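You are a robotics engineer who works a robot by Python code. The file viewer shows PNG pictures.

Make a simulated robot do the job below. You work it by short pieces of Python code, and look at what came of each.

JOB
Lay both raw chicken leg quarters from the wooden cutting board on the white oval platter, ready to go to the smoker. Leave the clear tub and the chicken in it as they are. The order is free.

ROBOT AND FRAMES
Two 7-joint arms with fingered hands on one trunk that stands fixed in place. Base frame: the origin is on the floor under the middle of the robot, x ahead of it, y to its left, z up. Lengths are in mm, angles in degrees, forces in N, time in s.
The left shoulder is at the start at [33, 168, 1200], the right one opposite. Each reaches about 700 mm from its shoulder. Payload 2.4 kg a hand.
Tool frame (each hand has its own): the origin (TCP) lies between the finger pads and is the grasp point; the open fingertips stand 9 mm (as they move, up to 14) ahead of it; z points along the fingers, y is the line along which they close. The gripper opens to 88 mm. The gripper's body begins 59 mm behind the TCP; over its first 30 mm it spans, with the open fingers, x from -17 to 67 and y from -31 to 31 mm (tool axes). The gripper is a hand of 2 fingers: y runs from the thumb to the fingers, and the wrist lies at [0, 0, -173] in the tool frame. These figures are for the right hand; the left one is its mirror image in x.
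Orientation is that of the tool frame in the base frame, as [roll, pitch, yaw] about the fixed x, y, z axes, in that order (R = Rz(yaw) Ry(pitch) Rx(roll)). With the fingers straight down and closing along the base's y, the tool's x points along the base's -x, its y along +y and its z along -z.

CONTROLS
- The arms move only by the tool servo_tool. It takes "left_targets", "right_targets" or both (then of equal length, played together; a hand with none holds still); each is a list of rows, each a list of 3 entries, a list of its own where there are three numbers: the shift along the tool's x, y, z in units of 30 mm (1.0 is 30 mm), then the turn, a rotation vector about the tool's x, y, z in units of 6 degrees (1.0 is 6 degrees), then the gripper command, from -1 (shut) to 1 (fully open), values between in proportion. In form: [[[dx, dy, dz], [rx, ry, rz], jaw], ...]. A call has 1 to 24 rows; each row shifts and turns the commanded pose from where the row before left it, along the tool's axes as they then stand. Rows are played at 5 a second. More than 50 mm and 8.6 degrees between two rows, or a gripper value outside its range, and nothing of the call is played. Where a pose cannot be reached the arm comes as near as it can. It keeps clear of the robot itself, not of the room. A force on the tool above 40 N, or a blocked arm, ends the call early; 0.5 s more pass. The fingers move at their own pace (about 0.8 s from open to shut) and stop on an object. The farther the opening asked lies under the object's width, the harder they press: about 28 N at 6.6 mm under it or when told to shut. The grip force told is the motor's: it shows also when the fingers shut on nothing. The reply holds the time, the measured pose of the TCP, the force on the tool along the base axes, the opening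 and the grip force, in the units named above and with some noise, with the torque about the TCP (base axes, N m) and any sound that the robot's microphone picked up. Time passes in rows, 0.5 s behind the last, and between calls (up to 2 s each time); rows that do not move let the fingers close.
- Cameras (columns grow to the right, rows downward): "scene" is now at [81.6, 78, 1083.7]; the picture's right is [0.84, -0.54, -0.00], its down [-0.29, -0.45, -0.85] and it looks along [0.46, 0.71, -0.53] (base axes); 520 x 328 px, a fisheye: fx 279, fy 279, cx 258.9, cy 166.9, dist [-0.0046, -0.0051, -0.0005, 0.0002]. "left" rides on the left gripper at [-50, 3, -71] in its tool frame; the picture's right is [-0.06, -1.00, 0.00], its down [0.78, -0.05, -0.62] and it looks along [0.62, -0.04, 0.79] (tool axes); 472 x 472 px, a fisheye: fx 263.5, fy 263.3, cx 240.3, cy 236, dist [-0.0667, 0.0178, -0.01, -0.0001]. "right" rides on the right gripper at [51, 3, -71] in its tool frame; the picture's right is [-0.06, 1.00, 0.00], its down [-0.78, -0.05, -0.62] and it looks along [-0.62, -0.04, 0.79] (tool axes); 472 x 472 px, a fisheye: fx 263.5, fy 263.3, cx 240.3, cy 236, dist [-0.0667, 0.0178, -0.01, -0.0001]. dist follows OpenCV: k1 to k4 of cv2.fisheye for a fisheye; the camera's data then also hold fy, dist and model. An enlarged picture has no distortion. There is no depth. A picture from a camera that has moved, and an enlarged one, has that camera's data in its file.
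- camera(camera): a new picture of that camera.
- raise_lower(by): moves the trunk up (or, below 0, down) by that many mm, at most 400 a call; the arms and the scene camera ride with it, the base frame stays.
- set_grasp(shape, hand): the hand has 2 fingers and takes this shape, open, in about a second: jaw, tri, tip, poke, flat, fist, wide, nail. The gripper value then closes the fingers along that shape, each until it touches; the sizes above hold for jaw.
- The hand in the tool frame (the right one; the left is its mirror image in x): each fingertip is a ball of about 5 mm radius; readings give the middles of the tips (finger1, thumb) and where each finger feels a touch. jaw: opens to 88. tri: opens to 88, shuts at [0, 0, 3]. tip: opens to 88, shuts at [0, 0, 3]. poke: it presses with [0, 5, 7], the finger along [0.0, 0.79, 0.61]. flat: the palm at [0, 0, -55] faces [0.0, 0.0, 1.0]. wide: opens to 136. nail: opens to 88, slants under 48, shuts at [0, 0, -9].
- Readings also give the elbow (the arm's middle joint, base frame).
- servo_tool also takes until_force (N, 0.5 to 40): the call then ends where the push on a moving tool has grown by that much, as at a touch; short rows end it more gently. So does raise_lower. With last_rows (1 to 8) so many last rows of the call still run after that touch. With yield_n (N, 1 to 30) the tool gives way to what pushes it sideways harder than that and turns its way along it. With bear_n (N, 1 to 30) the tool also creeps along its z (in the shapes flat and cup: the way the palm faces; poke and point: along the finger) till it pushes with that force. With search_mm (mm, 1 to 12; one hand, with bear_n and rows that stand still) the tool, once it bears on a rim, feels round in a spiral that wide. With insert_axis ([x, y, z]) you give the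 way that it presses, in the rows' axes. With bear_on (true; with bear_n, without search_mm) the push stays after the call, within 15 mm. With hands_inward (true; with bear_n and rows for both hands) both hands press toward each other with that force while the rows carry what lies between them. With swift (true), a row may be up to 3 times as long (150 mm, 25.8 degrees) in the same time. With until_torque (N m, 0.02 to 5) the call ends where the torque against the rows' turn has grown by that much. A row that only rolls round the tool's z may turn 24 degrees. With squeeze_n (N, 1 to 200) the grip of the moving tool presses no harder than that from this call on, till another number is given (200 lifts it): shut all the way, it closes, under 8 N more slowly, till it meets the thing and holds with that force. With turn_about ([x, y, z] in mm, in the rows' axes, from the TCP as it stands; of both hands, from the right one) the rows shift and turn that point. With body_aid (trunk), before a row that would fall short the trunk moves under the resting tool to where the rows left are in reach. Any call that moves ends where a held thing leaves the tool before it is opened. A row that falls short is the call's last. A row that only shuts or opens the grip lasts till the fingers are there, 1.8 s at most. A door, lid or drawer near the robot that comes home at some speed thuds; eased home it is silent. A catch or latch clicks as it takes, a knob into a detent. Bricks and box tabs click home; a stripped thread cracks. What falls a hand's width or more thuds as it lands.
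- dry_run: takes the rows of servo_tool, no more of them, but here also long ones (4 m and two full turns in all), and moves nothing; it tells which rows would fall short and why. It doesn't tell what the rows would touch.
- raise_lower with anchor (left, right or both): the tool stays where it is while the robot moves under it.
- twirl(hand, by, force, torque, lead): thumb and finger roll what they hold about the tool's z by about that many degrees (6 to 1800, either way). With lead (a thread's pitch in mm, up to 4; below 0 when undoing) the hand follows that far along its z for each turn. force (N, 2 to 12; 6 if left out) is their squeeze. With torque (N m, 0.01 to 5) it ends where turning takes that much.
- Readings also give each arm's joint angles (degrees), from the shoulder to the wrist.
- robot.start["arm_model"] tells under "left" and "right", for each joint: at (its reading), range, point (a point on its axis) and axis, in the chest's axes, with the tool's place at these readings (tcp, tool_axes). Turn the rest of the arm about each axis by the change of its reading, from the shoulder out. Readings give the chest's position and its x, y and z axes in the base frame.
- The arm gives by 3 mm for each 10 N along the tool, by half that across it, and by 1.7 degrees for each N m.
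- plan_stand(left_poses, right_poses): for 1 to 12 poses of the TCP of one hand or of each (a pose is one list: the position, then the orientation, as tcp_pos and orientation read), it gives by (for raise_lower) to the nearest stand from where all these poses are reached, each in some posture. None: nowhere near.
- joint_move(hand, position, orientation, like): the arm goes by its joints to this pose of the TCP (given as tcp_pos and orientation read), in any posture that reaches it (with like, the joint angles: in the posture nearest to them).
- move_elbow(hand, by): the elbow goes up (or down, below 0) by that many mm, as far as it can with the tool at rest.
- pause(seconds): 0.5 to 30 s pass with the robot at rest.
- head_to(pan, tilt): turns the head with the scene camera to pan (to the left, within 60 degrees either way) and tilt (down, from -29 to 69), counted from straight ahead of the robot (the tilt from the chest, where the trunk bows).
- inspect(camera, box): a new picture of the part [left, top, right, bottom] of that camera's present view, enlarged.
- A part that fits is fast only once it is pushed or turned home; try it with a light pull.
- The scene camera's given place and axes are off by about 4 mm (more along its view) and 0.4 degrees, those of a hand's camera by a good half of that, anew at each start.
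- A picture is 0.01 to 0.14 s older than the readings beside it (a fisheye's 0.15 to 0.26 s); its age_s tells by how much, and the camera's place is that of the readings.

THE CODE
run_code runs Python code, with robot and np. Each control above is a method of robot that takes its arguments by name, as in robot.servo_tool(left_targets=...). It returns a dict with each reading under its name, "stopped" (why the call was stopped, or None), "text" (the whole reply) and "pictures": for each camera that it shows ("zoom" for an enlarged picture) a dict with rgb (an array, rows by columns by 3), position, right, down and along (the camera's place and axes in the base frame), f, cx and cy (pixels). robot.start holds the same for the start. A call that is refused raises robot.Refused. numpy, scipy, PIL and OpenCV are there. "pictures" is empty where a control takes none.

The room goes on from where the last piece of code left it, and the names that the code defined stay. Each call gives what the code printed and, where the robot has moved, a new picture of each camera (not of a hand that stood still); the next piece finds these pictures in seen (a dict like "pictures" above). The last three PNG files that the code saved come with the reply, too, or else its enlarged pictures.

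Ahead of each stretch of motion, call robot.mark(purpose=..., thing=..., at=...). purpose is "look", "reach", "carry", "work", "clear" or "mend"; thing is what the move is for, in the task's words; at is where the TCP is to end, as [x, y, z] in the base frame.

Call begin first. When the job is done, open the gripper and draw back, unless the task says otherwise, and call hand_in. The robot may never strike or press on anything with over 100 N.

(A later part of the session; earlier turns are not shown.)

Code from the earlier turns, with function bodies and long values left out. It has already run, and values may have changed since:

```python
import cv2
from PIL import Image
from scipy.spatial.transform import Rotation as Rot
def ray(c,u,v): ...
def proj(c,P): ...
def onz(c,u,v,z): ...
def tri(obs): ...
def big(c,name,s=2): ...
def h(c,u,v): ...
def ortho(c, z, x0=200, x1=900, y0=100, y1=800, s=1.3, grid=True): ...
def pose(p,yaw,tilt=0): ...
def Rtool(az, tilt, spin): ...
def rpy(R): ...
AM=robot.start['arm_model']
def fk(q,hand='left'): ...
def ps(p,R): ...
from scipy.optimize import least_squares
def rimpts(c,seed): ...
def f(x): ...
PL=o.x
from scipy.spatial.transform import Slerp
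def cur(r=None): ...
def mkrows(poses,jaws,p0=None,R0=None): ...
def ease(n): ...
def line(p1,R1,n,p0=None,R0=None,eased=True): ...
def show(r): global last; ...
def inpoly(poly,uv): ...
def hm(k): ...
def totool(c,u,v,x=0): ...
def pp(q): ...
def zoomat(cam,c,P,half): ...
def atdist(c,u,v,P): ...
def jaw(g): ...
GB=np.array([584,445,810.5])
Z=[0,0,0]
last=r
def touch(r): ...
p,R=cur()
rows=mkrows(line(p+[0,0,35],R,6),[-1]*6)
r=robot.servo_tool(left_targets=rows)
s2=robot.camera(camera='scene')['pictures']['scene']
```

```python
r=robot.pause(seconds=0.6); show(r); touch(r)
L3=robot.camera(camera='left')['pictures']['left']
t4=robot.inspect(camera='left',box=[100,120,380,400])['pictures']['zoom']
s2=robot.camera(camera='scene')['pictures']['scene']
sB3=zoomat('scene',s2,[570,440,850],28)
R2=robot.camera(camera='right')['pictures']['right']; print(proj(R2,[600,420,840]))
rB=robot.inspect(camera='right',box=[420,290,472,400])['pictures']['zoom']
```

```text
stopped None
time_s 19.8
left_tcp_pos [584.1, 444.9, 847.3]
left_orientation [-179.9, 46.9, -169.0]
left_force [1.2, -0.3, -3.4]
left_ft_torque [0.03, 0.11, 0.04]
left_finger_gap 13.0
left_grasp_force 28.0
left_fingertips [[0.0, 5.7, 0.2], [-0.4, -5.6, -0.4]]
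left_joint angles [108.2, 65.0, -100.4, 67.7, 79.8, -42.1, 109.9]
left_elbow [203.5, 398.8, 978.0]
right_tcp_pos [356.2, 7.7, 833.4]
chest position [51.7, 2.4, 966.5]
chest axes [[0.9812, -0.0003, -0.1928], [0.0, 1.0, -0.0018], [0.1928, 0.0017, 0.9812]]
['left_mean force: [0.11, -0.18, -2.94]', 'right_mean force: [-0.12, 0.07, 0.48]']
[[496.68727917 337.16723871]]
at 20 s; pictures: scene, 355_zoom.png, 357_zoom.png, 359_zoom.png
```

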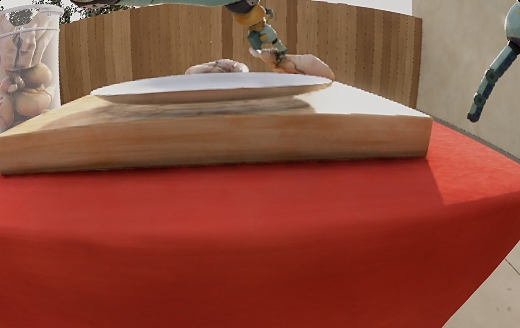

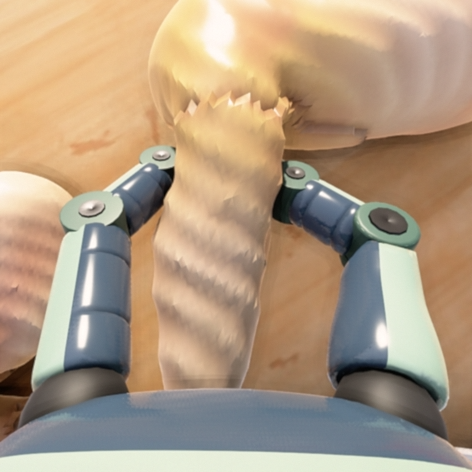

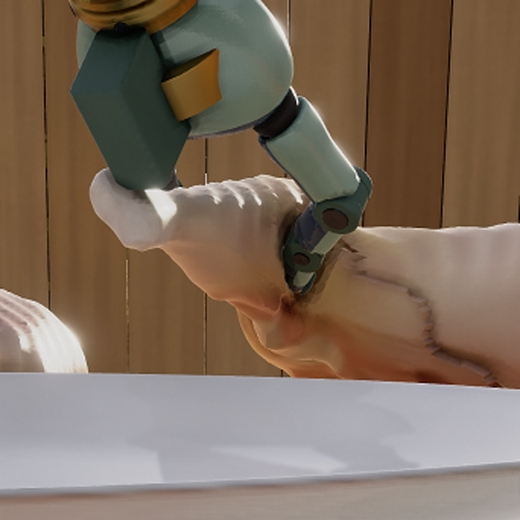

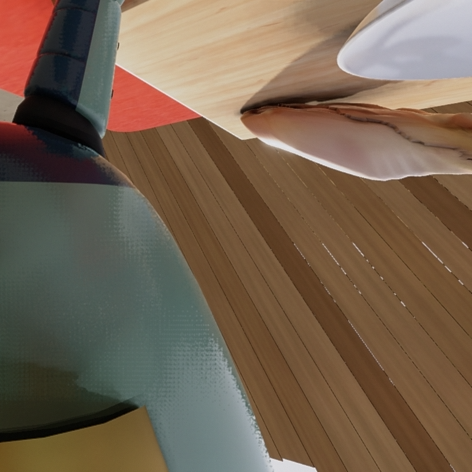

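```python
p,R=cur()
sB4=zoomat('scene',s2,[575,443,855],22)
im=cv2.resize(np.array(sB4['rgb']),(1040,1040),interpolation=cv2.INTER_CUBIC)
for q in ([0,5.7,0],[0,-5.6,0],[35,0,-72],[0,-22,-58],[0,22,-58]):
    u=(proj(sB4,p+R@np.array(q,float))[0]+.5)*2-.5; cv2.circle(im,(int(u[0]),int(u[1])),5,(255,0,0),-1)
print(sB4['f']*2/607)
Image.fromarray(im).save('hand.png')
big(L3,'L3.png',2)
```

```text
6.39176276771005
at 20 s; pictures: hand.png, L3.png
```

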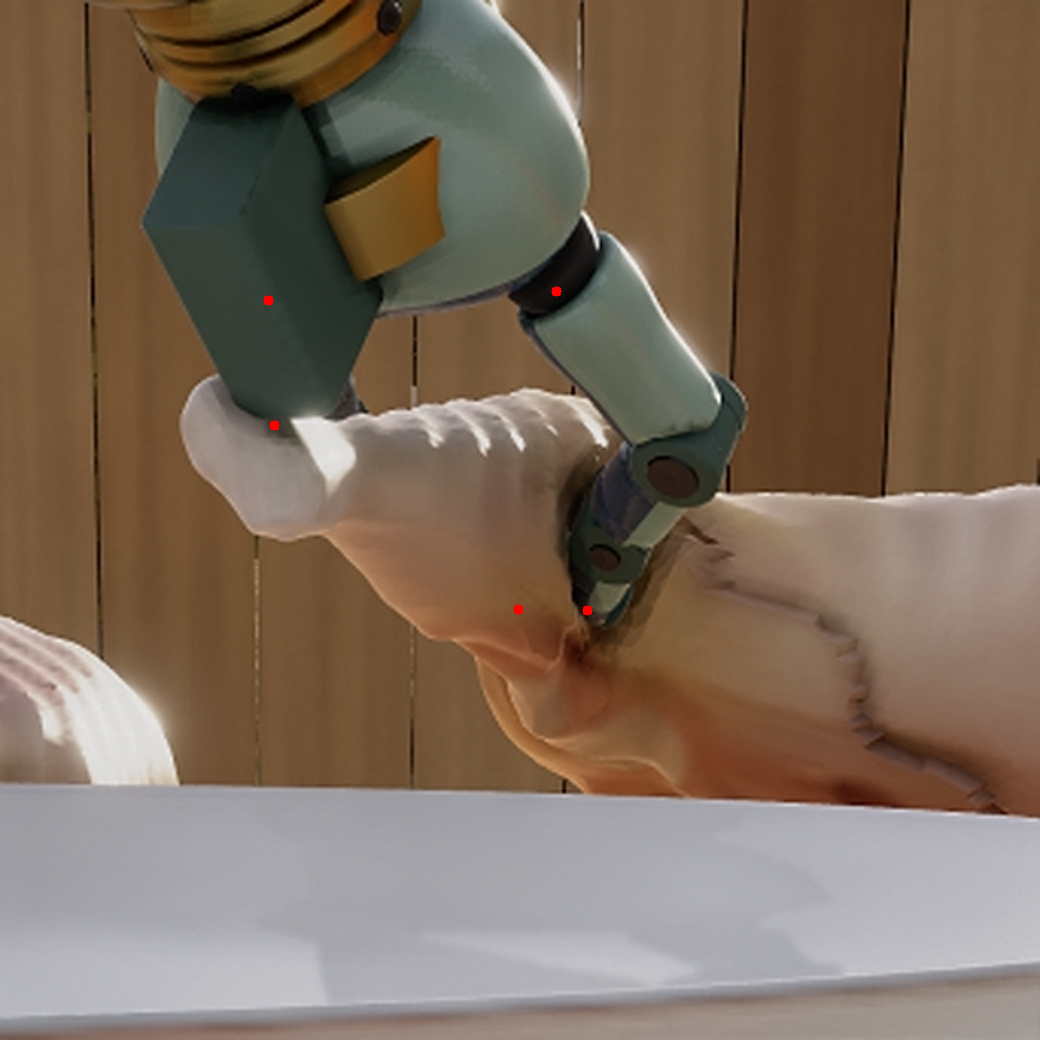

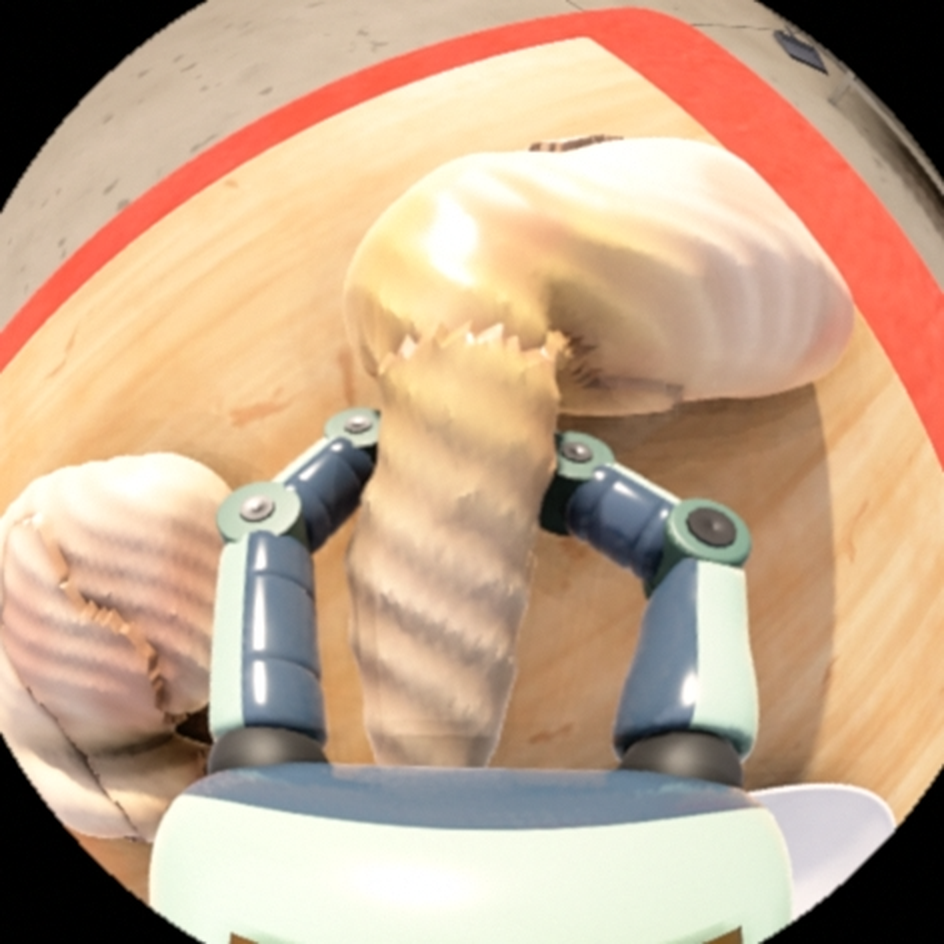

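```python
p,R=cur()
robot.mark(purpose='carry',thing='raw chicken leg quarter',at=[379,372,822])
rows=mkrows(line(p+[-5,-2,50],Rtool(11,52,0),7),[-1]*7)+[[Z,Z,-1]]*2
r=robot.servo_tool(left_targets=rows); show(r); touch(r)
s2=robot.camera(camera='scene')['pictures']['scene']
sB2=zoomat('scene',s2,[590,425,870],50)
```

```text
stopped None
time_s 21.7
left_tcp_pos [580.3, 442.7, 897.6]
left_orientation [-179.7, 52.2, -168.8]
left_force [-0.1, 0.0, -3.6]
left_ft_torque [0.01, 0.12, 0.01]
left_finger_gap 12.8
left_grasp_force 28.4
left_fingertips [[0.0, 5.7, 0.2], [-0.4, -4.6, 0.1]]
left_joint angles [112.5, 68.2, -97.3, 73.2, 75.2, -44.6, 112.9]
left_elbow [191.1, 410.4, 985.2]
right_tcp_pos [356.3, 7.7, 833.3]
chest position [51.7, 2.5, 966.5]
chest axes [[0.9812, -0.0003, -0.1927], [0.0, 1.0, -0.0018], [0.1927, 0.0018, 0.9812]]
['left_mean force: [0.28, -0.13, -3.86]', 'right_mean force: [-0.22, -0.2, -0.12]']
at 22 s; pictures: scene, left, 364_zoom.png
```

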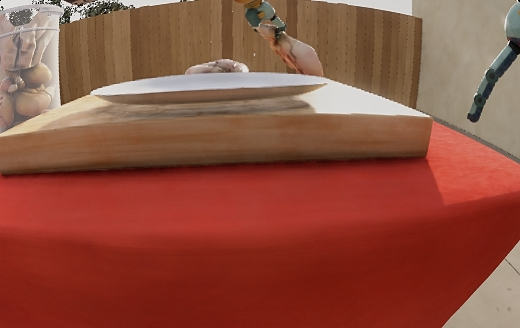

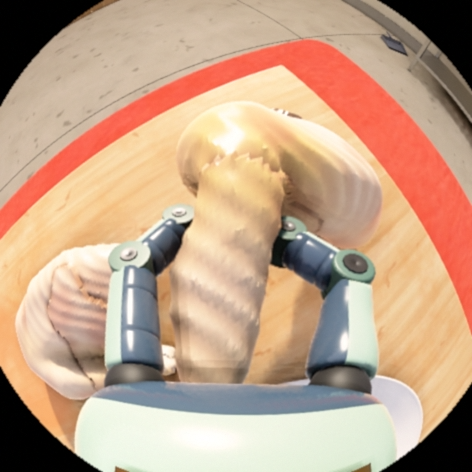

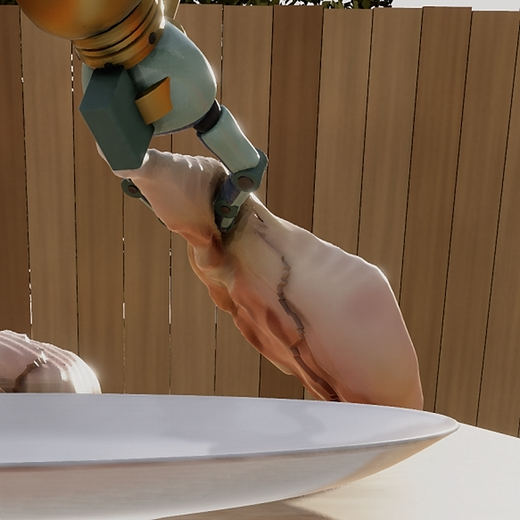

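```python
p,R=cur()
rows=mkrows(line(p+[-5,-18,62],Rtool(13,55,0),8),[-1]*8)+[[Z,Z,-1]]*2
r=robot.servo_tool(left_targets=rows); show(r); touch(r)
s2=robot.camera(camera='scene')['pictures']['scene']
sB2=zoomat('scene',s2,[590,415,895],50)
```

```text
stopped None
time_s 23.9
left_tcp_pos [574.1, 423.1, 960.0]
left_orientation [179.9, 55.2, -167.0]
left_force [-0.1, 0.3, -4.6]
left_ft_torque [0.08, 0.09, 0.01]
left_finger_gap 12.6
left_grasp_force 28.4
left_fingertips [[0.0, 5.7, 0.2], [-0.1, -5.2, -1.4]]
left_joint angles [118.4, 67.9, -93.5, 78.6, 69.2, -53.5, 119.5]
left_elbow [187.9, 407.8, 1001.6]
right_tcp_pos [356.2, 7.8, 833.3]
chest position [51.7, 2.5, 966.5]
chest axes [[0.9812, -0.0004, -0.1928], [0.0, 1.0, -0.0019], [0.1928, 0.0019, 0.9812]]
['left_mean force: [0.05, -0.03, -4.43]', 'right_mean force: [0.45, 0.24, -0.01]']
at 24 s; pictures: scene, left, 368_zoom.png
```

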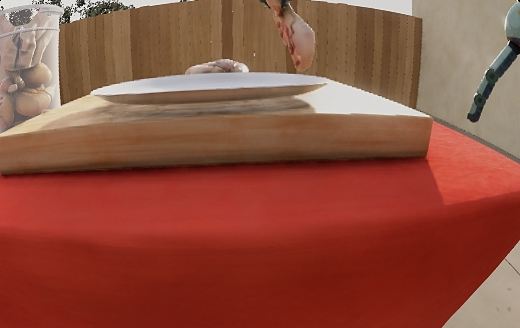

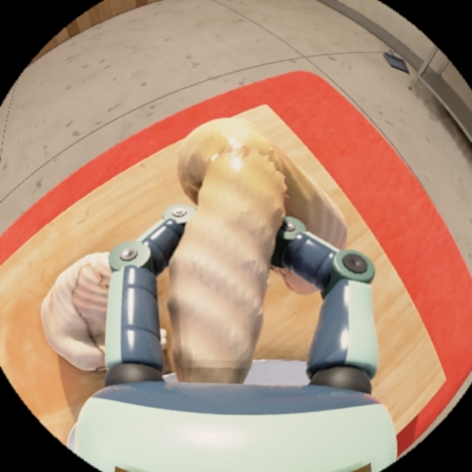

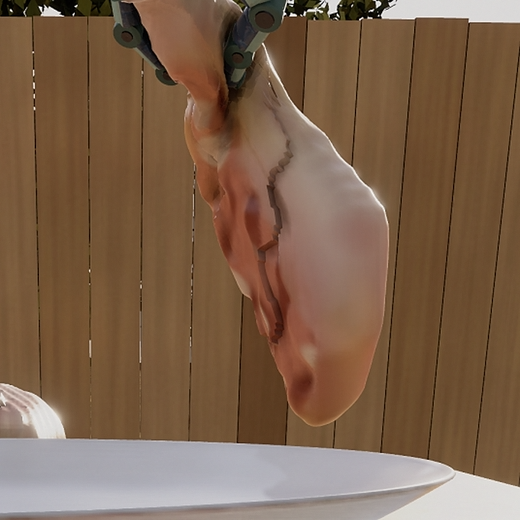

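```python
print('bottom',atdist(sB2,315,425,[597,392,0]),'tcp',atdist(sB2,212,92,[574,423,0]))
p,R=cur()
Rc=Rtool(36,54,0); Pc=np.array([440,347,960.])
n=11; s=ease(n); ps_=line(Pc,Rc,n)
poses=[(q+[0,0,20*np.sin(np.pi*t**0.7)],Q) for (q,Q),t in zip(ps_,s)]
rows=mkrows(poses,[-1]*n)
PF=np.array([362,376,822.]);RF=Rtool(36,47,0)
print(robot.dry_run(left_targets=rows+mkrows(line(PF,RF,5,Pc,Rc),[-1]*5,Pc,Rc))['text'])
robot.mark(purpose='carry',thing='raw chicken leg quarter',at=list(PF))
r=robot.servo_tool(left_targets=rows); show(r); touch(r)
s2=robot.camera(camera='scene')['pictures']['scene']
sB2=zoomat('scene',s2,[450,340,870],75)
```

```text
bottom [601.7 385.  830.3] tcp [572.7 424.7 956.8]
every row is in reach
left fingertips at the last pose, as now bent (base frame): [[358.0, 382.0, 823.0], [364.0, 373.0, 823.0]]
stopped None
time_s 27.7
left_tcp_pos [440.0, 348.8, 960.7]
left_orientation [179.7, 53.9, -144.1]
left_force [0.0, 0.6, -4.4]
left_ft_torque [0.01, 0.14, 0.0]
left_finger_gap 12.5
left_grasp_force 27.9
left_fingertips [[0.0, 5.7, 0.2], [-0.1, -5.2, -1.4]]
left_joint angles [125.5, 77.7, -91.8, 124.2, 52.9, -94.8, 164.7]
left_elbow [146.7, 422.9, 993.3]
right_tcp_pos [356.2, 7.7, 833.3]
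chest position [53.0, 2.7, 959.7]
chest axes [[0.9803, -0.0003, -0.1973], [0.0, 1.0, -0.0016], [0.1973, 0.0016, 0.9803]]
[]
at 28 s; pictures: scene, left, 373_zoom.png
```

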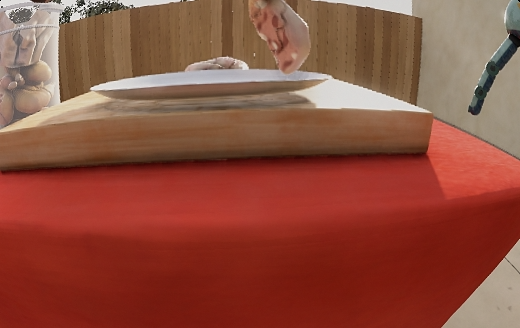

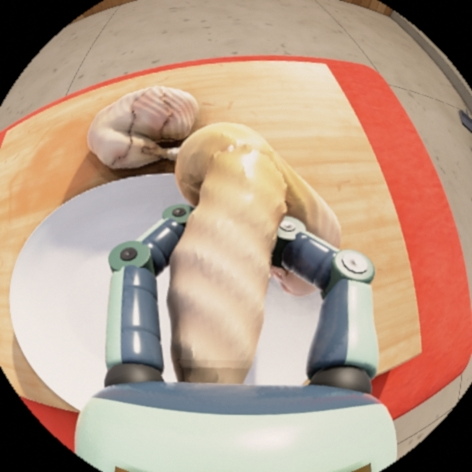

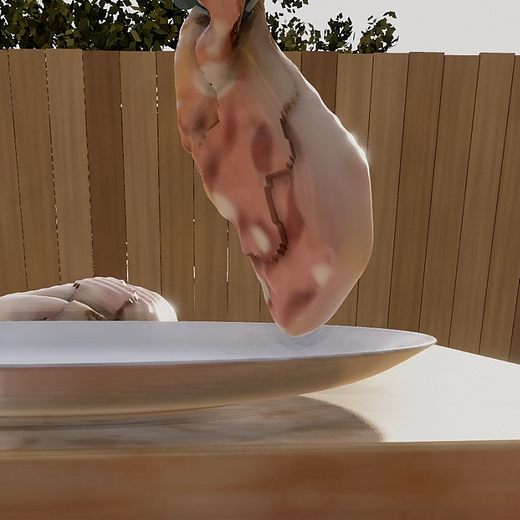

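```python
L4=robot.camera(camera='left')['pictures']['left']
print('hip bottom',tri([(L4,297,283),(sB2,297,335)]))
def plat(P): d=np.array(P[:2])-PL[:2]; return np.array([d@[.7071,-.7071],d@[.7071,.7071]]).round()
def base(e1,e2): return PL[:2]+e1*np.array([.7071,-.7071])+e2*np.array([.7071,.7071])
print(plat(tri([(L4,297,283),(sB2,297,335)])[0]))
rng=np.array(AM['left']['range'])
def ik(P,Rw,ez,q0=None):
    Cp=np.array(last['chest position']);Ca=np.array(last['chest axes']).T
    q0=np.array(last['left_joint angles'] if q0 is None else q0,float)
    def f(q):
        p,R,pts=fk(q); return np.r_[Cp+Ca@p-P,200*Rot.from_matrix((Ca@R)@Rw.T).as_rotvec(),0.2*((Cp+Ca@pts[3])[2]-ez),0.001*(q-q0)]
    o=least_squares(f,q0); p,R,pts=fk(o.x)
    return o.x.round(),(Cp+Ca@pts[3]).round(),round(float(np.linalg.norm(o.fun[:6])),1)
for az,tl in ((36,47),(25,47),(15,47),(25,40),(30,35)):
    for ez in (990,950,900):
        print(az,tl,ez,ik(np.array([365,376,822.]),Rtool(az,tl,0),ez))
```

```text
hip bottom (array([460. , 308.1, 830.1]), [8.9, 8.9])
[126.   4.]
36 47 990 (array([ 57., 101., -55., 139.,  41., -72., 179.]), array([ 58., 438., 990.]), 0.0)
36 47 950 (array([ 108.,   99., -100.,  139.,   40.,  -78.,  171.]), array([ 53., 440., 950.]), 0.0)
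36 47 900 (array([ 154.,  105., -141.,  139.,   38.,  -86.,  162.]), array([ 53., 434., 900.]), 0.0)
25 47 990 (array([ 71., 106., -69., 138.,  43., -60., 166.]), array([ 32., 436., 990.]), 0.0)
25 47 950 (array([105., 105., -98., 138.,  43., -66., 159.]), array([ 27., 437., 950.]), 0.0)
25 47 900 (array([ 141.,  109., -127.,  138.,   43.,  -74.,  149.]), array([ 27., 431., 900.]), 0.0)
15 47 990 (array([ 77., 109., -75., 136.,  48., -48., 152.]), array([ 13., 432., 990.]), 0.0)
15 47 950 (array([104., 109., -97., 136.,  50., -56., 145.]), array([  9., 433., 950.]), 0.0)
15 47 900 (array([ 135.,  112., -120.,  136.,   51.,  -65.,  136.]), array([ 10., 427., 900.]), 0.0)
25 40 990 (array([ 69., 104., -63., 134.,  55., -63., 159.]), array([ 40., 437., 990.]), 0.0)
25 40 950 (array([108., 102., -96., 134.,  54., -71., 153.]), array([ 38., 438., 950.]), 0.0)
25 40 900 (array([ 149.,  107., -131.,  134.,   52.,  -80.,  145.]), array([ 42., 433., 900.]), 0.0)
30 35 990 (array([ 61., 101., -53., 132.,  61., -69., 161.]), array([ 56., 438., 990.]), 0.0)
30 35 950 (array([112.,  99., -98., 132.,  59., -78., 156.]), array([ 55., 440., 950.]), 0.0)
30 35 900 (array([ 162.,  105., -141.,  132.,   55.,  -88.,  149.]), array([ 61., 434., 900.]), 0.0)
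at 29 s; pictures: none, as the robot has not moved
```

```python
p,R=cur()
PF=np.array([366,381,826.]);RF=Rtool(27,46,0)
way=np.array([[0,960.5],[0.02,953],[0.08,942],[0.2,930],[0.36,917],[0.52,903],[0.66,888],[0.78,873],[0.87,859],[0.94,846],[0.98,836],[0.995,829],[1,826]])[1:]
sl=Slerp([0,1],Rot.from_matrix([R,RF]))
poses=[(np.r_[p[:2]+(PF-p)[:2]*a,z],sl(t).as_matrix()) for (a,z),t in zip(way,ease(len(way)).clip(0,1))]
rows=mkrows(poses,[-1]*len(poses))+[[Z,Z,-1]]*2
print(robot.dry_run(left_targets=rows)['text'])
robot.mark(purpose='carry',thing='raw chicken leg quarter',at=list(PF))
r=robot.servo_tool(left_targets=rows); show(r); touch(r)
s2=robot.camera(camera='scene')['pictures']['scene']
sB2=zoomat('scene',s2,[400,360,840],85)
```

```text
every row is in reach
left fingertips at the last pose, as now bent (base frame): [[364.0, 386.0, 826.0], [368.0, 375.0, 826.0]]
stopped None
time_s 32.1
left_tcp_pos [366.3, 378.3, 825.7]
left_orientation [-179.4, 46.3, -152.6]
left_force [-1.5, 0.8, -0.4]
left_ft_torque [-0.04, -0.06, 0.02]
left_finger_gap 12.4
left_grasp_force 28.1
left_fingertips [[0.1, 5.8, 0.8], [-0.2, -4.9, -1.2]]
left_joint angles [110.6, 105.0, -99.3, 138.0, 46.1, -69.7, 157.7]
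left_elbow [27.8, 435.9, 942.5]
right_tcp_pos [356.1, 7.7, 833.3]
chest position [53.3, 1.3, 956.2]
chest axes [[0.9798, -0.0003, -0.2002], [0.0, 1.0, -0.0016], [0.2002, 0.0016, 0.9798]]
['left_mean force: [-1.26, 0.44, -1.41]', 'right_mean force: [0.08, -0.06, -0.25]']
at 32 s; pictures: scene, left, 379_zoom.png
```

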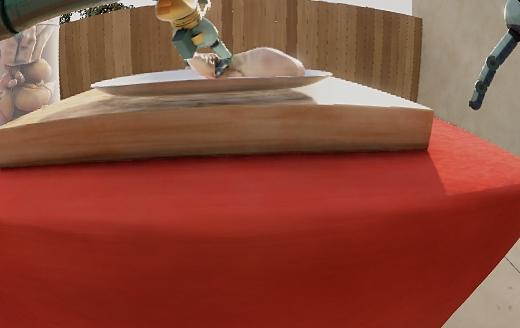

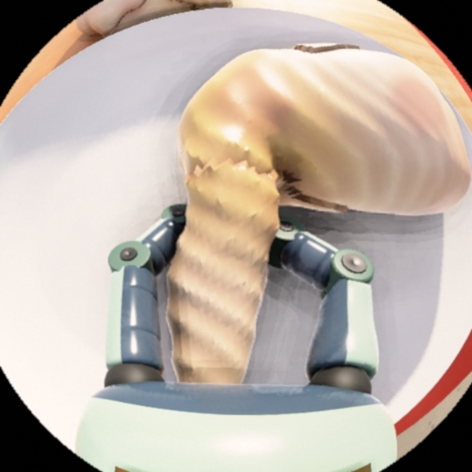

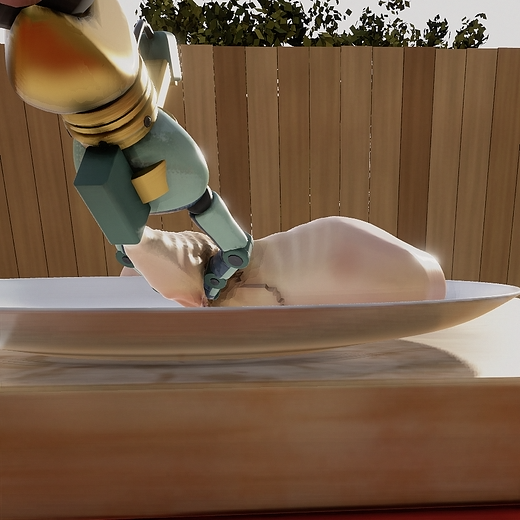

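```python
L5=seen['left']
def pmap(c,z,s=2.2):
    W=int(440*s);H_=int(340*s)
    uu,vv=np.meshgrid(np.arange(W),np.arange(H_))
    e1=uu/s-220; e2=170-vv/s
    P=np.stack([PL[0]+.7071*(e1+e2),PL[1]+.7071*(e2-e1),np.full(uu.shape,z)],-1).reshape(-1,3)
    q=proj(c,P).reshape(H_,W,2).astype(np.float32)
    im=cv2.remap(np.array(c['rgb']).astype(np.uint8),q[...,0],q[...,1],cv2.INTER_CUBIC)
    cv2.ellipse(im,(int(220*s),int(170*s)),(int(PL[2]*s),int(PL[3]*s)),0,0,360,(0,160,0),1)
    for e in range(-200,201,50):
        u=int((e+220)*s); cv2.line(im,(u,0),(u,H_),(0,200,255),1); cv2.putText(im,str(e),(u+2,12),0,0.45,(0,0,255),1)
    for e in range(-150,151,50):
        v=int((170-e)*s); cv2.line(im,(0,v),(W,v),(0,200,255),1); cv2.putText(im,str(e),(2,v-2),0,0.45,(0,0,255),1)
    return im
Image.fromarray(pmap(L5,826)).save('pm.png')
```

```text
at 32 s; pictures: pm.png
```

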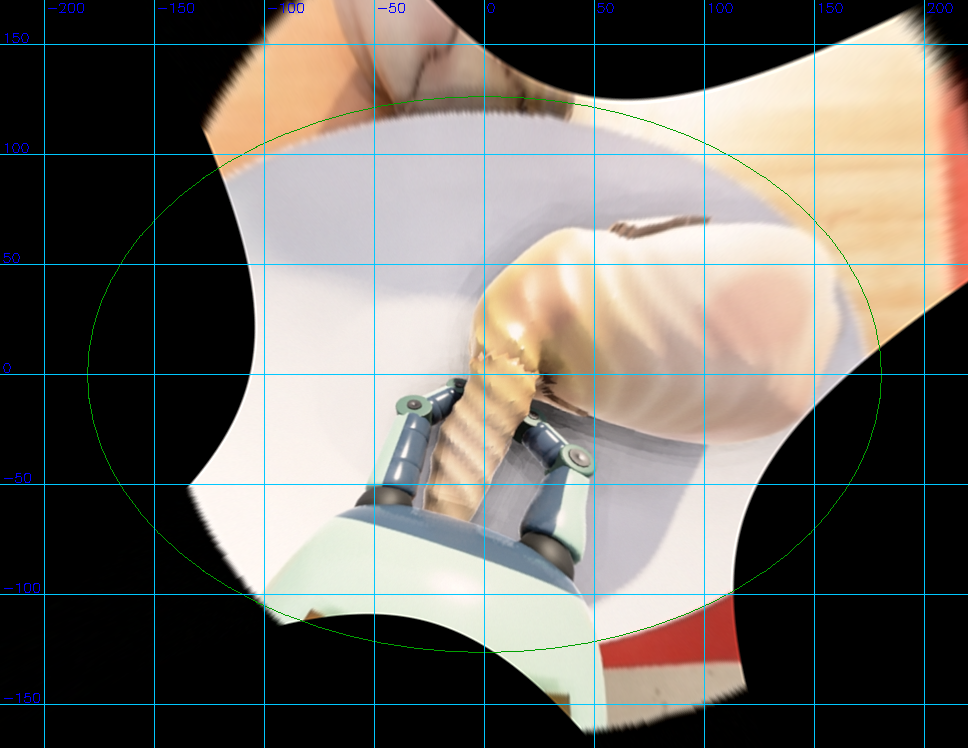

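```python
p,R=cur()
rows=mkrows(line(p+[1.5,-0.5,-8],R,3,eased=False),[-1]*3)
robot.mark(purpose='carry',thing='raw chicken leg quarter',at=[368,378,818])
r=robot.servo_tool(left_targets=rows,until_force=4); show(r); touch(r)
```

```text
stopped None
time_s 33.2
left_tcp_pos [366.1, 380.0, 818.9]
left_orientation [-179.4, 46.5, -152.6]
left_force [-2.2, 0.6, 2.6]
left_ft_torque [-0.01, -0.04, -0.04]
left_finger_gap 12.4
left_grasp_force 27.3
left_fingertips [[0.5, 5.6, -0.8], [-0.2, -4.9, -1.2]]
left_joint angles [109.6, 104.6, -100.6, 137.9, 44.1, -68.6, 159.2]
left_elbow [27.0, 437.7, 945.2]
right_tcp_pos [355.9, 7.6, 833.4]
chest position [52.9, 1.1, 956.3]
chest axes [[0.9798, -0.0002, -0.1998], [-0.0001, 1.0, -0.0014], [0.1998, 0.0014, 0.9798]]
[]
at 33 s; pictures: scene, left
```

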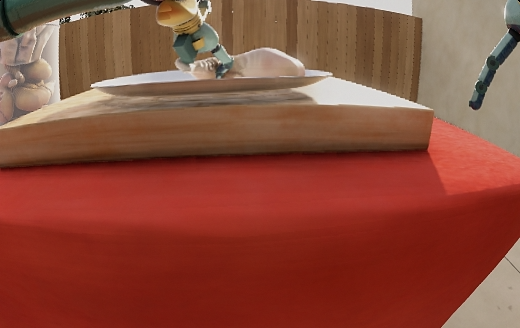

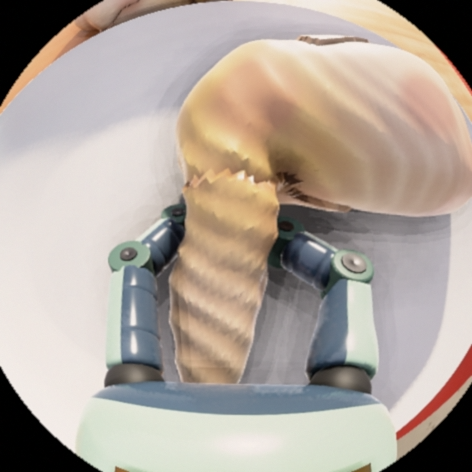

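```python
robot.mark(purpose='clear',thing='raw chicken leg quarter',at=[366,380,819])
r=robot.set_grasp(shape='wide',hand='left'); show(r); touch(r)
c=robot.camera(camera='left')['pictures']['left']; big(c,'L.png',2); L6=c
```

```text
stopped None
time_s 34.1
left_tcp_pos [367.3, 378.6, 817.6]
left_orientation [-180.0, 45.8, -153.0]
left_force [0.4, -0.1, 0.1]
left_ft_torque [0.01, -0.01, -0.01]
left_finger_gap 131.6
left_grasp_force 0.0
left_fingertips [[-0.2, 67.8, -8.9], [0.4, -69.9, -10.9]]
left_joint angles [109.5, 104.1, -100.4, 137.5, 44.8, -69.1, 158.7]
left_elbow [31.6, 434.1, 943.1]
right_tcp_pos [356.2, 7.6, 833.4]
chest position [53.5, 1.2, 956.2]
chest axes [[0.9797, -0.0004, -0.2004], [0.0002, 1.0, -0.0015], [0.2004, 0.0014, 0.9797]]
[]
at 34 s; pictures: scene, left, L.png
```

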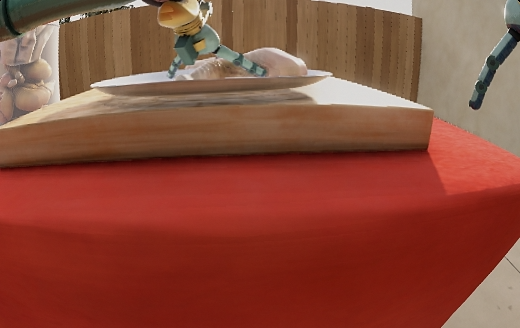

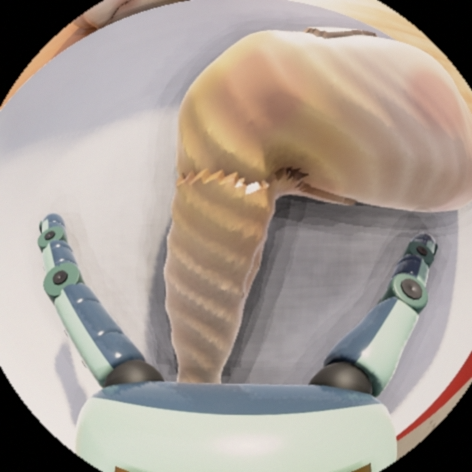

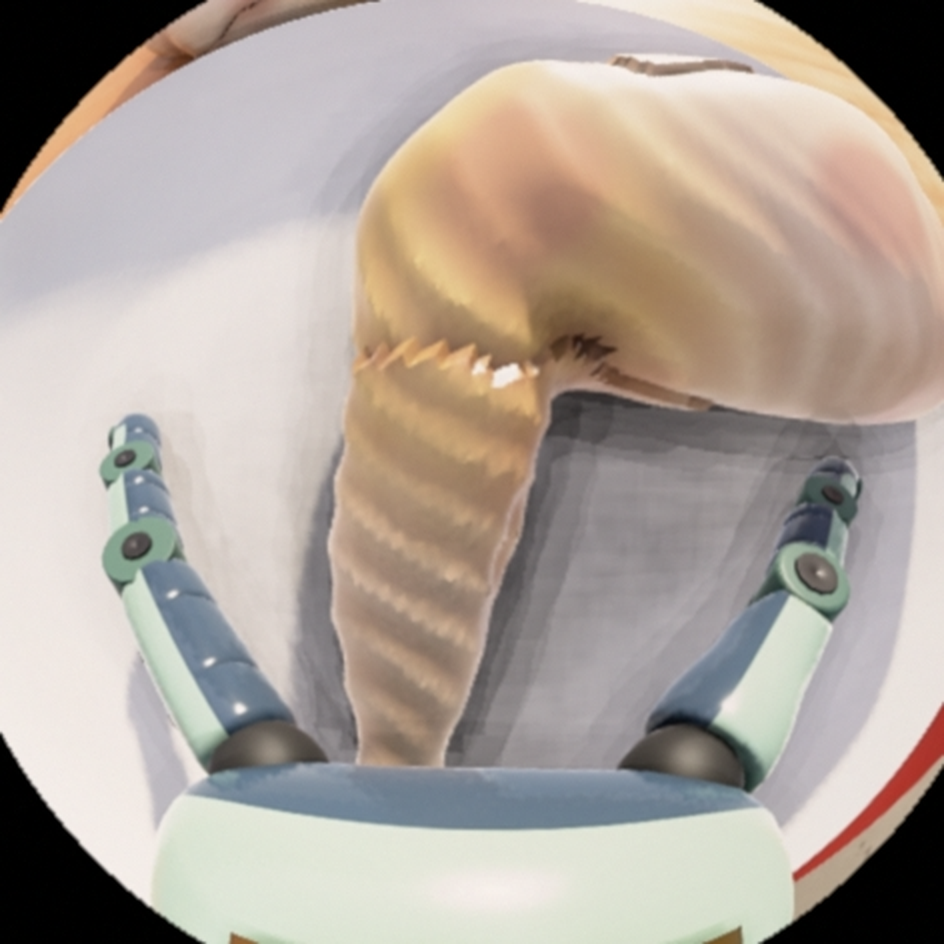

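```python
def Rg(phi,io,al):
    f,i,a=np.radians([phi,io,al])
    y=np.array([np.cos(i)*np.cos(f),np.cos(i)*np.sin(f),np.sin(i)])
    n=np.array([np.sin(f),-np.cos(f),0]); d=np.array([np.sin(i)*np.cos(f),np.sin(i)*np.sin(f),-np.cos(i)])
    z=np.cos(a)*d+np.sin(a)*n
    return np.stack([np.cross(y,z),y,z],1)
def bez(C,R0,R1,n,r0=0.0,r1=1.0):
    C=np.array(C,float); t=np.linspace(0,1,400)[:,None]
    B=(1-t)**3*C[0]+3*(1-t)**2*t*C[1]+3*(1-t)*t**2*C[2]+t**3*C[3]
    sl_=np.r_[0,np.cumsum(np.linalg.norm(np.diff(B,axis=0),axis=1))]; sl_/=sl_[-1]
    S=Slerp([0,1],Rot.from_matrix([R0,R1])); out=[]
    for s in ease(n):
        P=np.array([np.interp(s,sl_,B[:,k]) for k in range(3)])
        out.append((P,S(float(np.clip((s-r0)/(r1-r0),0,1))).as_matrix()))
    return out
RA=Rg(75,6,32); GA=np.array([497,538,812.]); PA=np.array([497,538,888.])
p,R=cur()
poses=bez([p,p+[-12,-5,105],[430,480,920],PA],R,RA,13,0.15,1)
rows=mkrows(poses,[1]*13)
print(np.array([q for q,_ in poses]).round())
print(robot.dry_run(left_targets=rows+mkrows(line(GA,RA,3,PA,RA),[1]*3,PA,RA))['text'])
print(ik(GA,RA,950))
```

```text
[[366. 378. 828.]
 [366. 380. 843.]
 [368. 385. 861.]
 [374. 395. 880.]
 [386. 412. 895.]
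 [401. 432. 904.]
 [417. 453. 907.]
 [434. 473. 907.]
 [451. 492. 904.]
 [466. 508. 900.]
 [479. 522. 896.]
 [490. 532. 891.]
 [497. 538. 888.]]
every row is in reach
left fingertips at the last pose, as now bent (base frame): [[510.0, 610.0, 831.0], [472.0, 469.0, 817.0]]
(array([ 98.,  68., -82.,  41., 104., -65.,  42.]), array([195., 408., 950.]), 0.0)
at 34 s; pictures: scene
```

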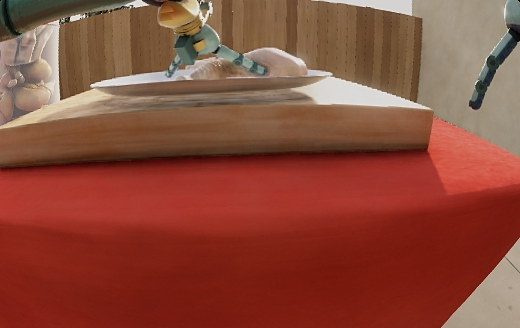

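```python
robot.mark(purpose='reach',thing='second raw chicken leg quarter',at=list(GA))
r=robot.servo_tool(left_targets=rows); show(r); touch(r)
L7=robot.camera(camera='left')['pictures']['left']
tA2=robot.inspect(camera='left',box=[50,60,430,400])['pictures']['zoom']
im=ortho(L7,822,x0=400,x1=620,y0=430,y1=650,s=4)
def mark(im,P,x1=620,y1=650,s=4,r=5,col=(255,0,0)): cv2.circle(im,(int((y1-P[1])*s),int((x1-P[0])*s)),int(r*s),col,2)
for q in ([0,66,-7],[0,-66,-7],[0,45,3],[0,-45,3]): mark(im,GA+RA@np.array(q))
Image.fromarray(im).save('oA.png')
```

```text
stopped None
time_s 37.7
left_tcp_pos [498.1, 540.0, 889.0]
left_orientation [173.0, 32.0, 161.1]
left_force [0.4, -0.2, -0.1]
left_ft_torque [0.01, -0.01, -0.03]
left_finger_gap 135.6
left_grasp_force 0.1
left_fingertips [[0.1, 72.9, -13.7], [-0.2, -73.6, -14.2]]
left_joint angles [111.7, 65.5, -81.0, 36.5, 96.6, -77.3, 43.2]
left_elbow [202.2, 402.1, 980.1]
right_tcp_pos [356.1, 7.7, 833.4]
chest position [53.8, 1.8, 956.3]
chest axes [[0.9796, -0.0004, -0.2012], [0.0, 1.0, -0.0018], [0.2012, 0.0017, 0.9796]]
[]
at 38 s; pictures: scene, left, oA.png
```

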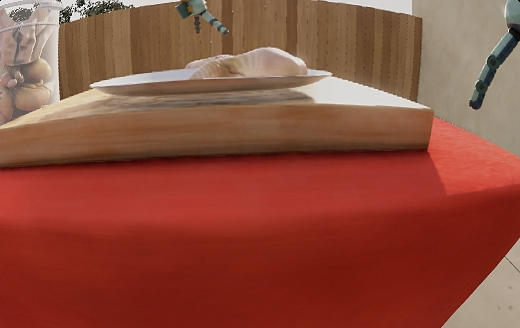

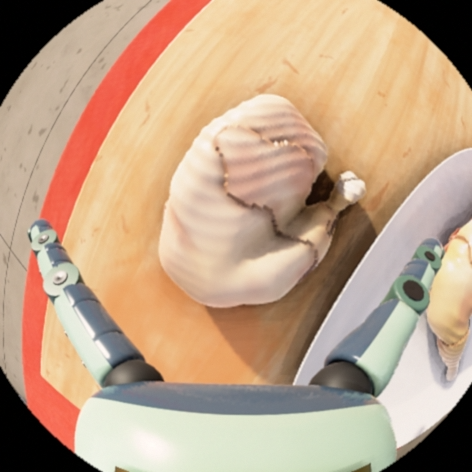

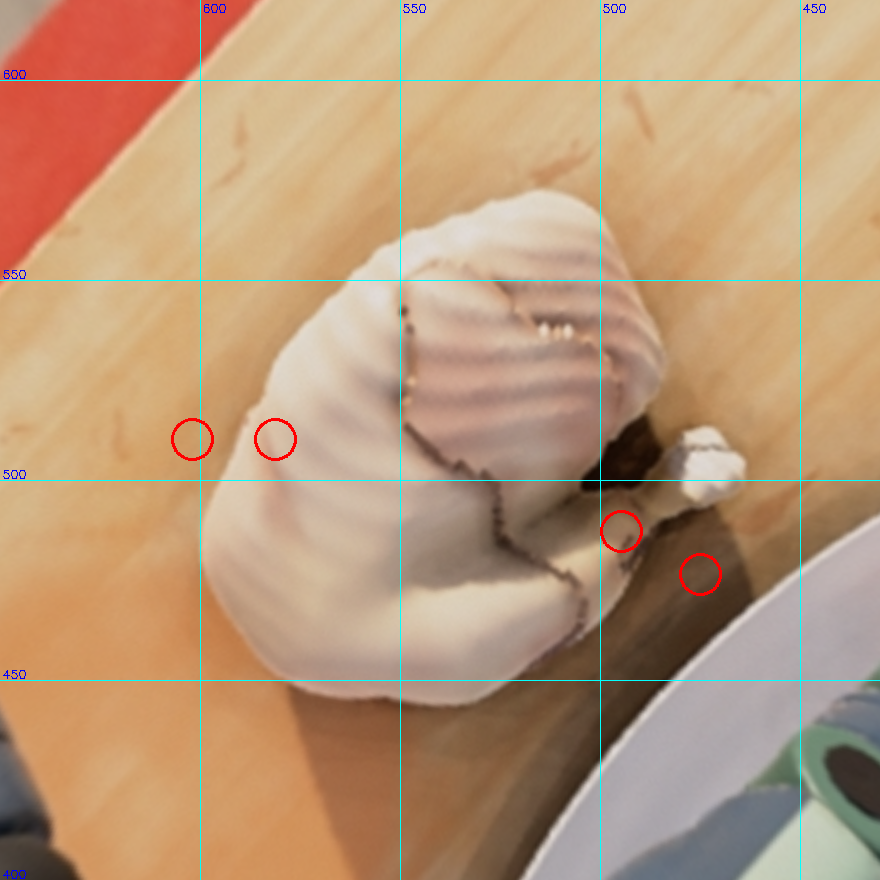

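```python
def jw(g): return g/68-1
GA=np.array([498,540,812.])
p,R=cur()
poses=line(np.r_[GA[:2],850],RA,3)
r=None
rows=mkrows(line(GA,RA,9),[jw(g) for g in (130,124,120,120,120,120,120,120,120)])
robot.mark(purpose='reach',thing='second raw chicken leg quarter',at=list(GA))
r=robot.servo_tool(left_targets=rows,until_force=8); show(r); touch(r)
```

```text
stopped None
time_s 41.1
left_tcp_pos [498.5, 539.4, 809.6]
left_orientation [173.0, 32.0, 161.1]
left_force [-0.2, 0.1, 0.1]
left_ft_torque [0.02, -0.03, -0.01]
left_finger_gap 122.1
left_grasp_force 2.1
left_fingertips [[-0.4, 64.8, -6.5], [-0.2, -65.1, -6.9]]
left_joint angles [99.3, 69.2, -84.3, 42.6, 105.4, -64.6, 42.6]
left_elbow [191.1, 411.6, 955.3]
right_tcp_pos [356.2, 7.7, 833.4]
chest position [52.8, 1.0, 956.9]
chest axes [[0.9798, -0.0004, -0.2], [0.0, 1.0, -0.0018], [0.2, 0.0018, 0.9798]]
[]
at 41 s; pictures: scene, left
```

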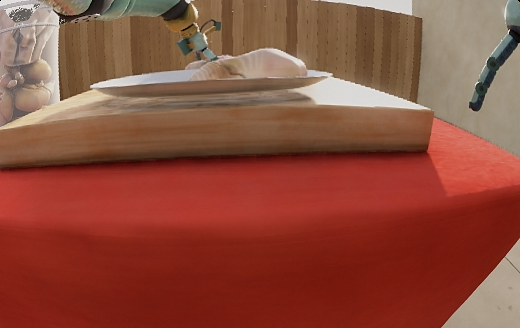

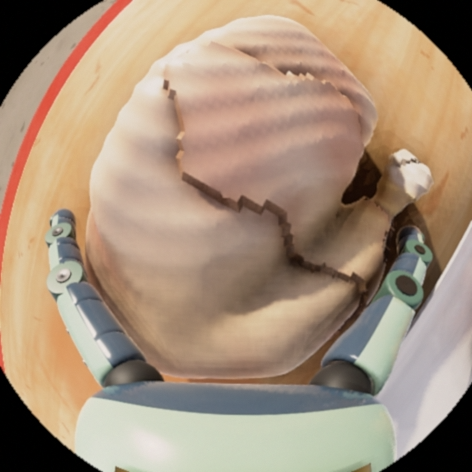

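```python
p,R=cur()
rows=mkrows([(p+[0,0,3],R)],[jw(100)])+[[Z,Z,-1]]*5
r=robot.servo_tool(left_targets=rows,squeeze_n=20); show(r); touch(r)
```

```text
stopped None
time_s 42.8
left_tcp_pos [499.3, 540.4, 814.5]
left_orientation [172.7, 32.0, 161.0]
left_force [1.4, 1.5, 0.7]
left_ft_torque [0.13, 0.01, 0.0]
left_finger_gap 47.2
left_grasp_force 20.2
left_fingertips [[0.1, 29.9, 2.9], [-0.3, -27.4, 2.8]]
left_joint angles [99.8, 69.1, -84.3, 42.7, 104.8, -64.9, 42.8]
left_elbow [190.5, 411.6, 955.3]
right_tcp_pos [356.2, 7.8, 833.3]
chest position [52.9, 1.1, 956.9]
chest axes [[0.9798, -0.0004, -0.2002], [0.0001, 1.0, -0.0019], [0.2002, 0.0018, 0.9798]]
['left_mean force: [0.96, 1.63, 2.54]', 'right_mean force: [-0.04, -0.13, 0.1]']
at 43 s; pictures: scene, left
```

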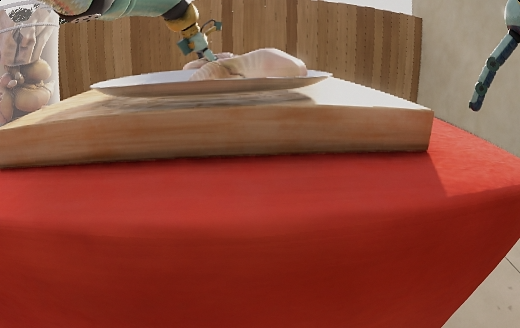

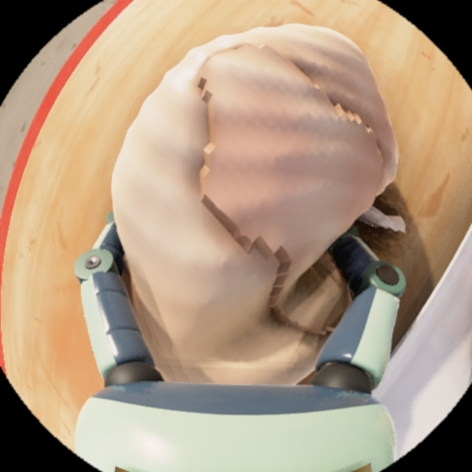

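```python
p,R=cur()
robot.mark(purpose='carry',thing='second raw chicken leg quarter',at=[312,462,822])
rows=mkrows(line(p+[-3,0,55],R,8),[-1]*8)+[[Z,Z,-1]]*2
r=robot.servo_tool(left_targets=rows); show(r); touch(r)
s2=robot.camera(camera='scene')['pictures']['scene']
sA2=zoomat('scene',s2,[500,540,865],45)
```

```text
stopped None
time_s 45.1
left_tcp_pos [496.3, 540.7, 868.0]
left_orientation [173.0, 32.0, 161.2]
left_force [-0.5, 0.4, -5.1]
left_ft_torque [0.0, -0.02, 0.01]
left_finger_gap 38.3
left_grasp_force 20.3
left_fingertips [[0.0, 26.5, 2.7], [0.3, -22.0, 1.8]]
left_joint angles [108.5, 67.8, -82.4, 40.4, 99.1, -73.7, 44.2]
left_elbow [191.5, 406.5, 973.6]
right_tcp_pos [356.3, 7.8, 833.4]
chest position [54.0, 1.7, 958.1]
chest axes [[0.9797, -0.0004, -0.2005], [0.0, 1.0, -0.0023], [0.2005, 0.0022, 0.9797]]
['left_mean force: [0.44, 0.21, -4.15]', 'right_mean force: [0.0, 0.33, 0.12]']
at 45 s; pictures: scene, left, 398_zoom.png
```

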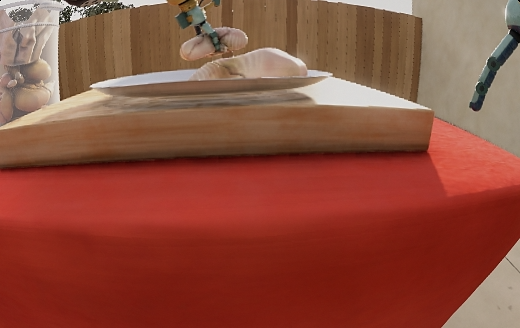

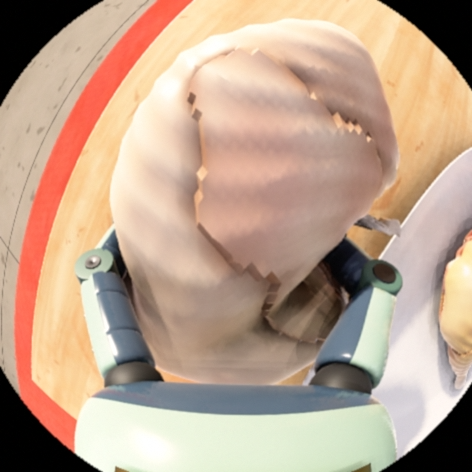

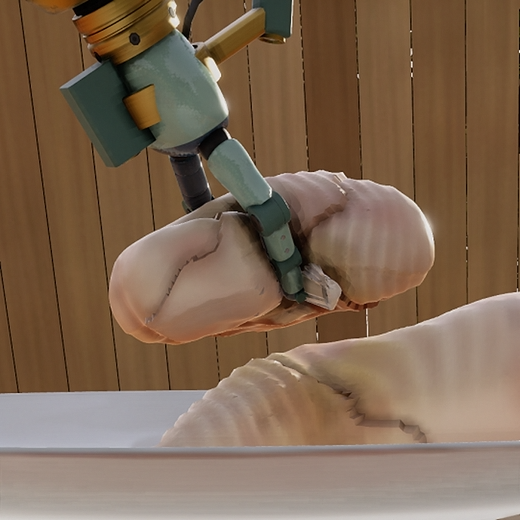

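```python
p,R=cur()
RD=Rg(72,4,32)
PD=np.r_[base(-90,10),838.]; print(PD)
poses=bez([p,p+[-50,-10,14],PD+[12,12,52],PD],R,RD,12)
print(np.array([q for q,_ in poses]).round())
rows=mkrows(poses,[-1]*12)
d=robot.dry_run(left_targets=rows); print(d['text']); print(ik(PD,RD,960))
if 'every row' in d['text']:
    robot.mark(purpose='carry',thing='second raw chicken leg quarter',at=[float(PD[0]),float(PD[1]),822])
    r=robot.servo_tool(left_targets=rows); show(r); touch(r)
    L8=robot.camera(camera='left')['pictures']['left']
    Image.fromarray(pmap(L8,826)).save('pm.png')
```

```text
[311.35260318 465.22359507 838.        ]
[[488. 539. 870.]
 [475. 535. 873.]
 [458. 530. 875.]
 [438. 523. 877.]
 [417. 515. 878.]
 [395. 506. 878.]
 [374. 497. 876.]
 [353. 488. 872.]
 [336. 479. 865.]
 [322. 472. 856.]
 [314. 468. 846.]
 [311. 465. 838.]]
every row is in reach
left fingertips at the last pose, as now bent (base frame): [[320.0, 487.0, 839.0], [305.0, 442.0, 836.0]]
(array([100., 115., -83., 108., 103., -65.,  61.]), array([-22., 423., 960.]), 0.0)
stopped None
time_s 48.2
left_tcp_pos [309.6, 463.0, 837.9]
left_orientation [175.0, 31.4, 159.6]
left_force [0.5, -0.3, -4.0]
left_ft_torque [0.07, 0.01, 0.02]
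left_finger_gap 36.2
left_grasp_force 20.0
left_fingertips [[-0.2, 24.3, 3.3], [0.5, -20.2, 2.5]]
left_joint angles [111.4, 115.9, -86.6, 109.5, 99.5, -72.3, 64.0]
left_elbow [-21.5, 419.4, 934.3]
right_tcp_pos [356.3, 7.7, 833.3]
chest position [54.1, 1.0, 949.6]
chest axes [[0.9786, -0.0004, -0.206], [0.0, 1.0, -0.0021], [0.206, 0.002, 0.9786]]
[]
at 48 s; pictures: scene, left, pm.png
```

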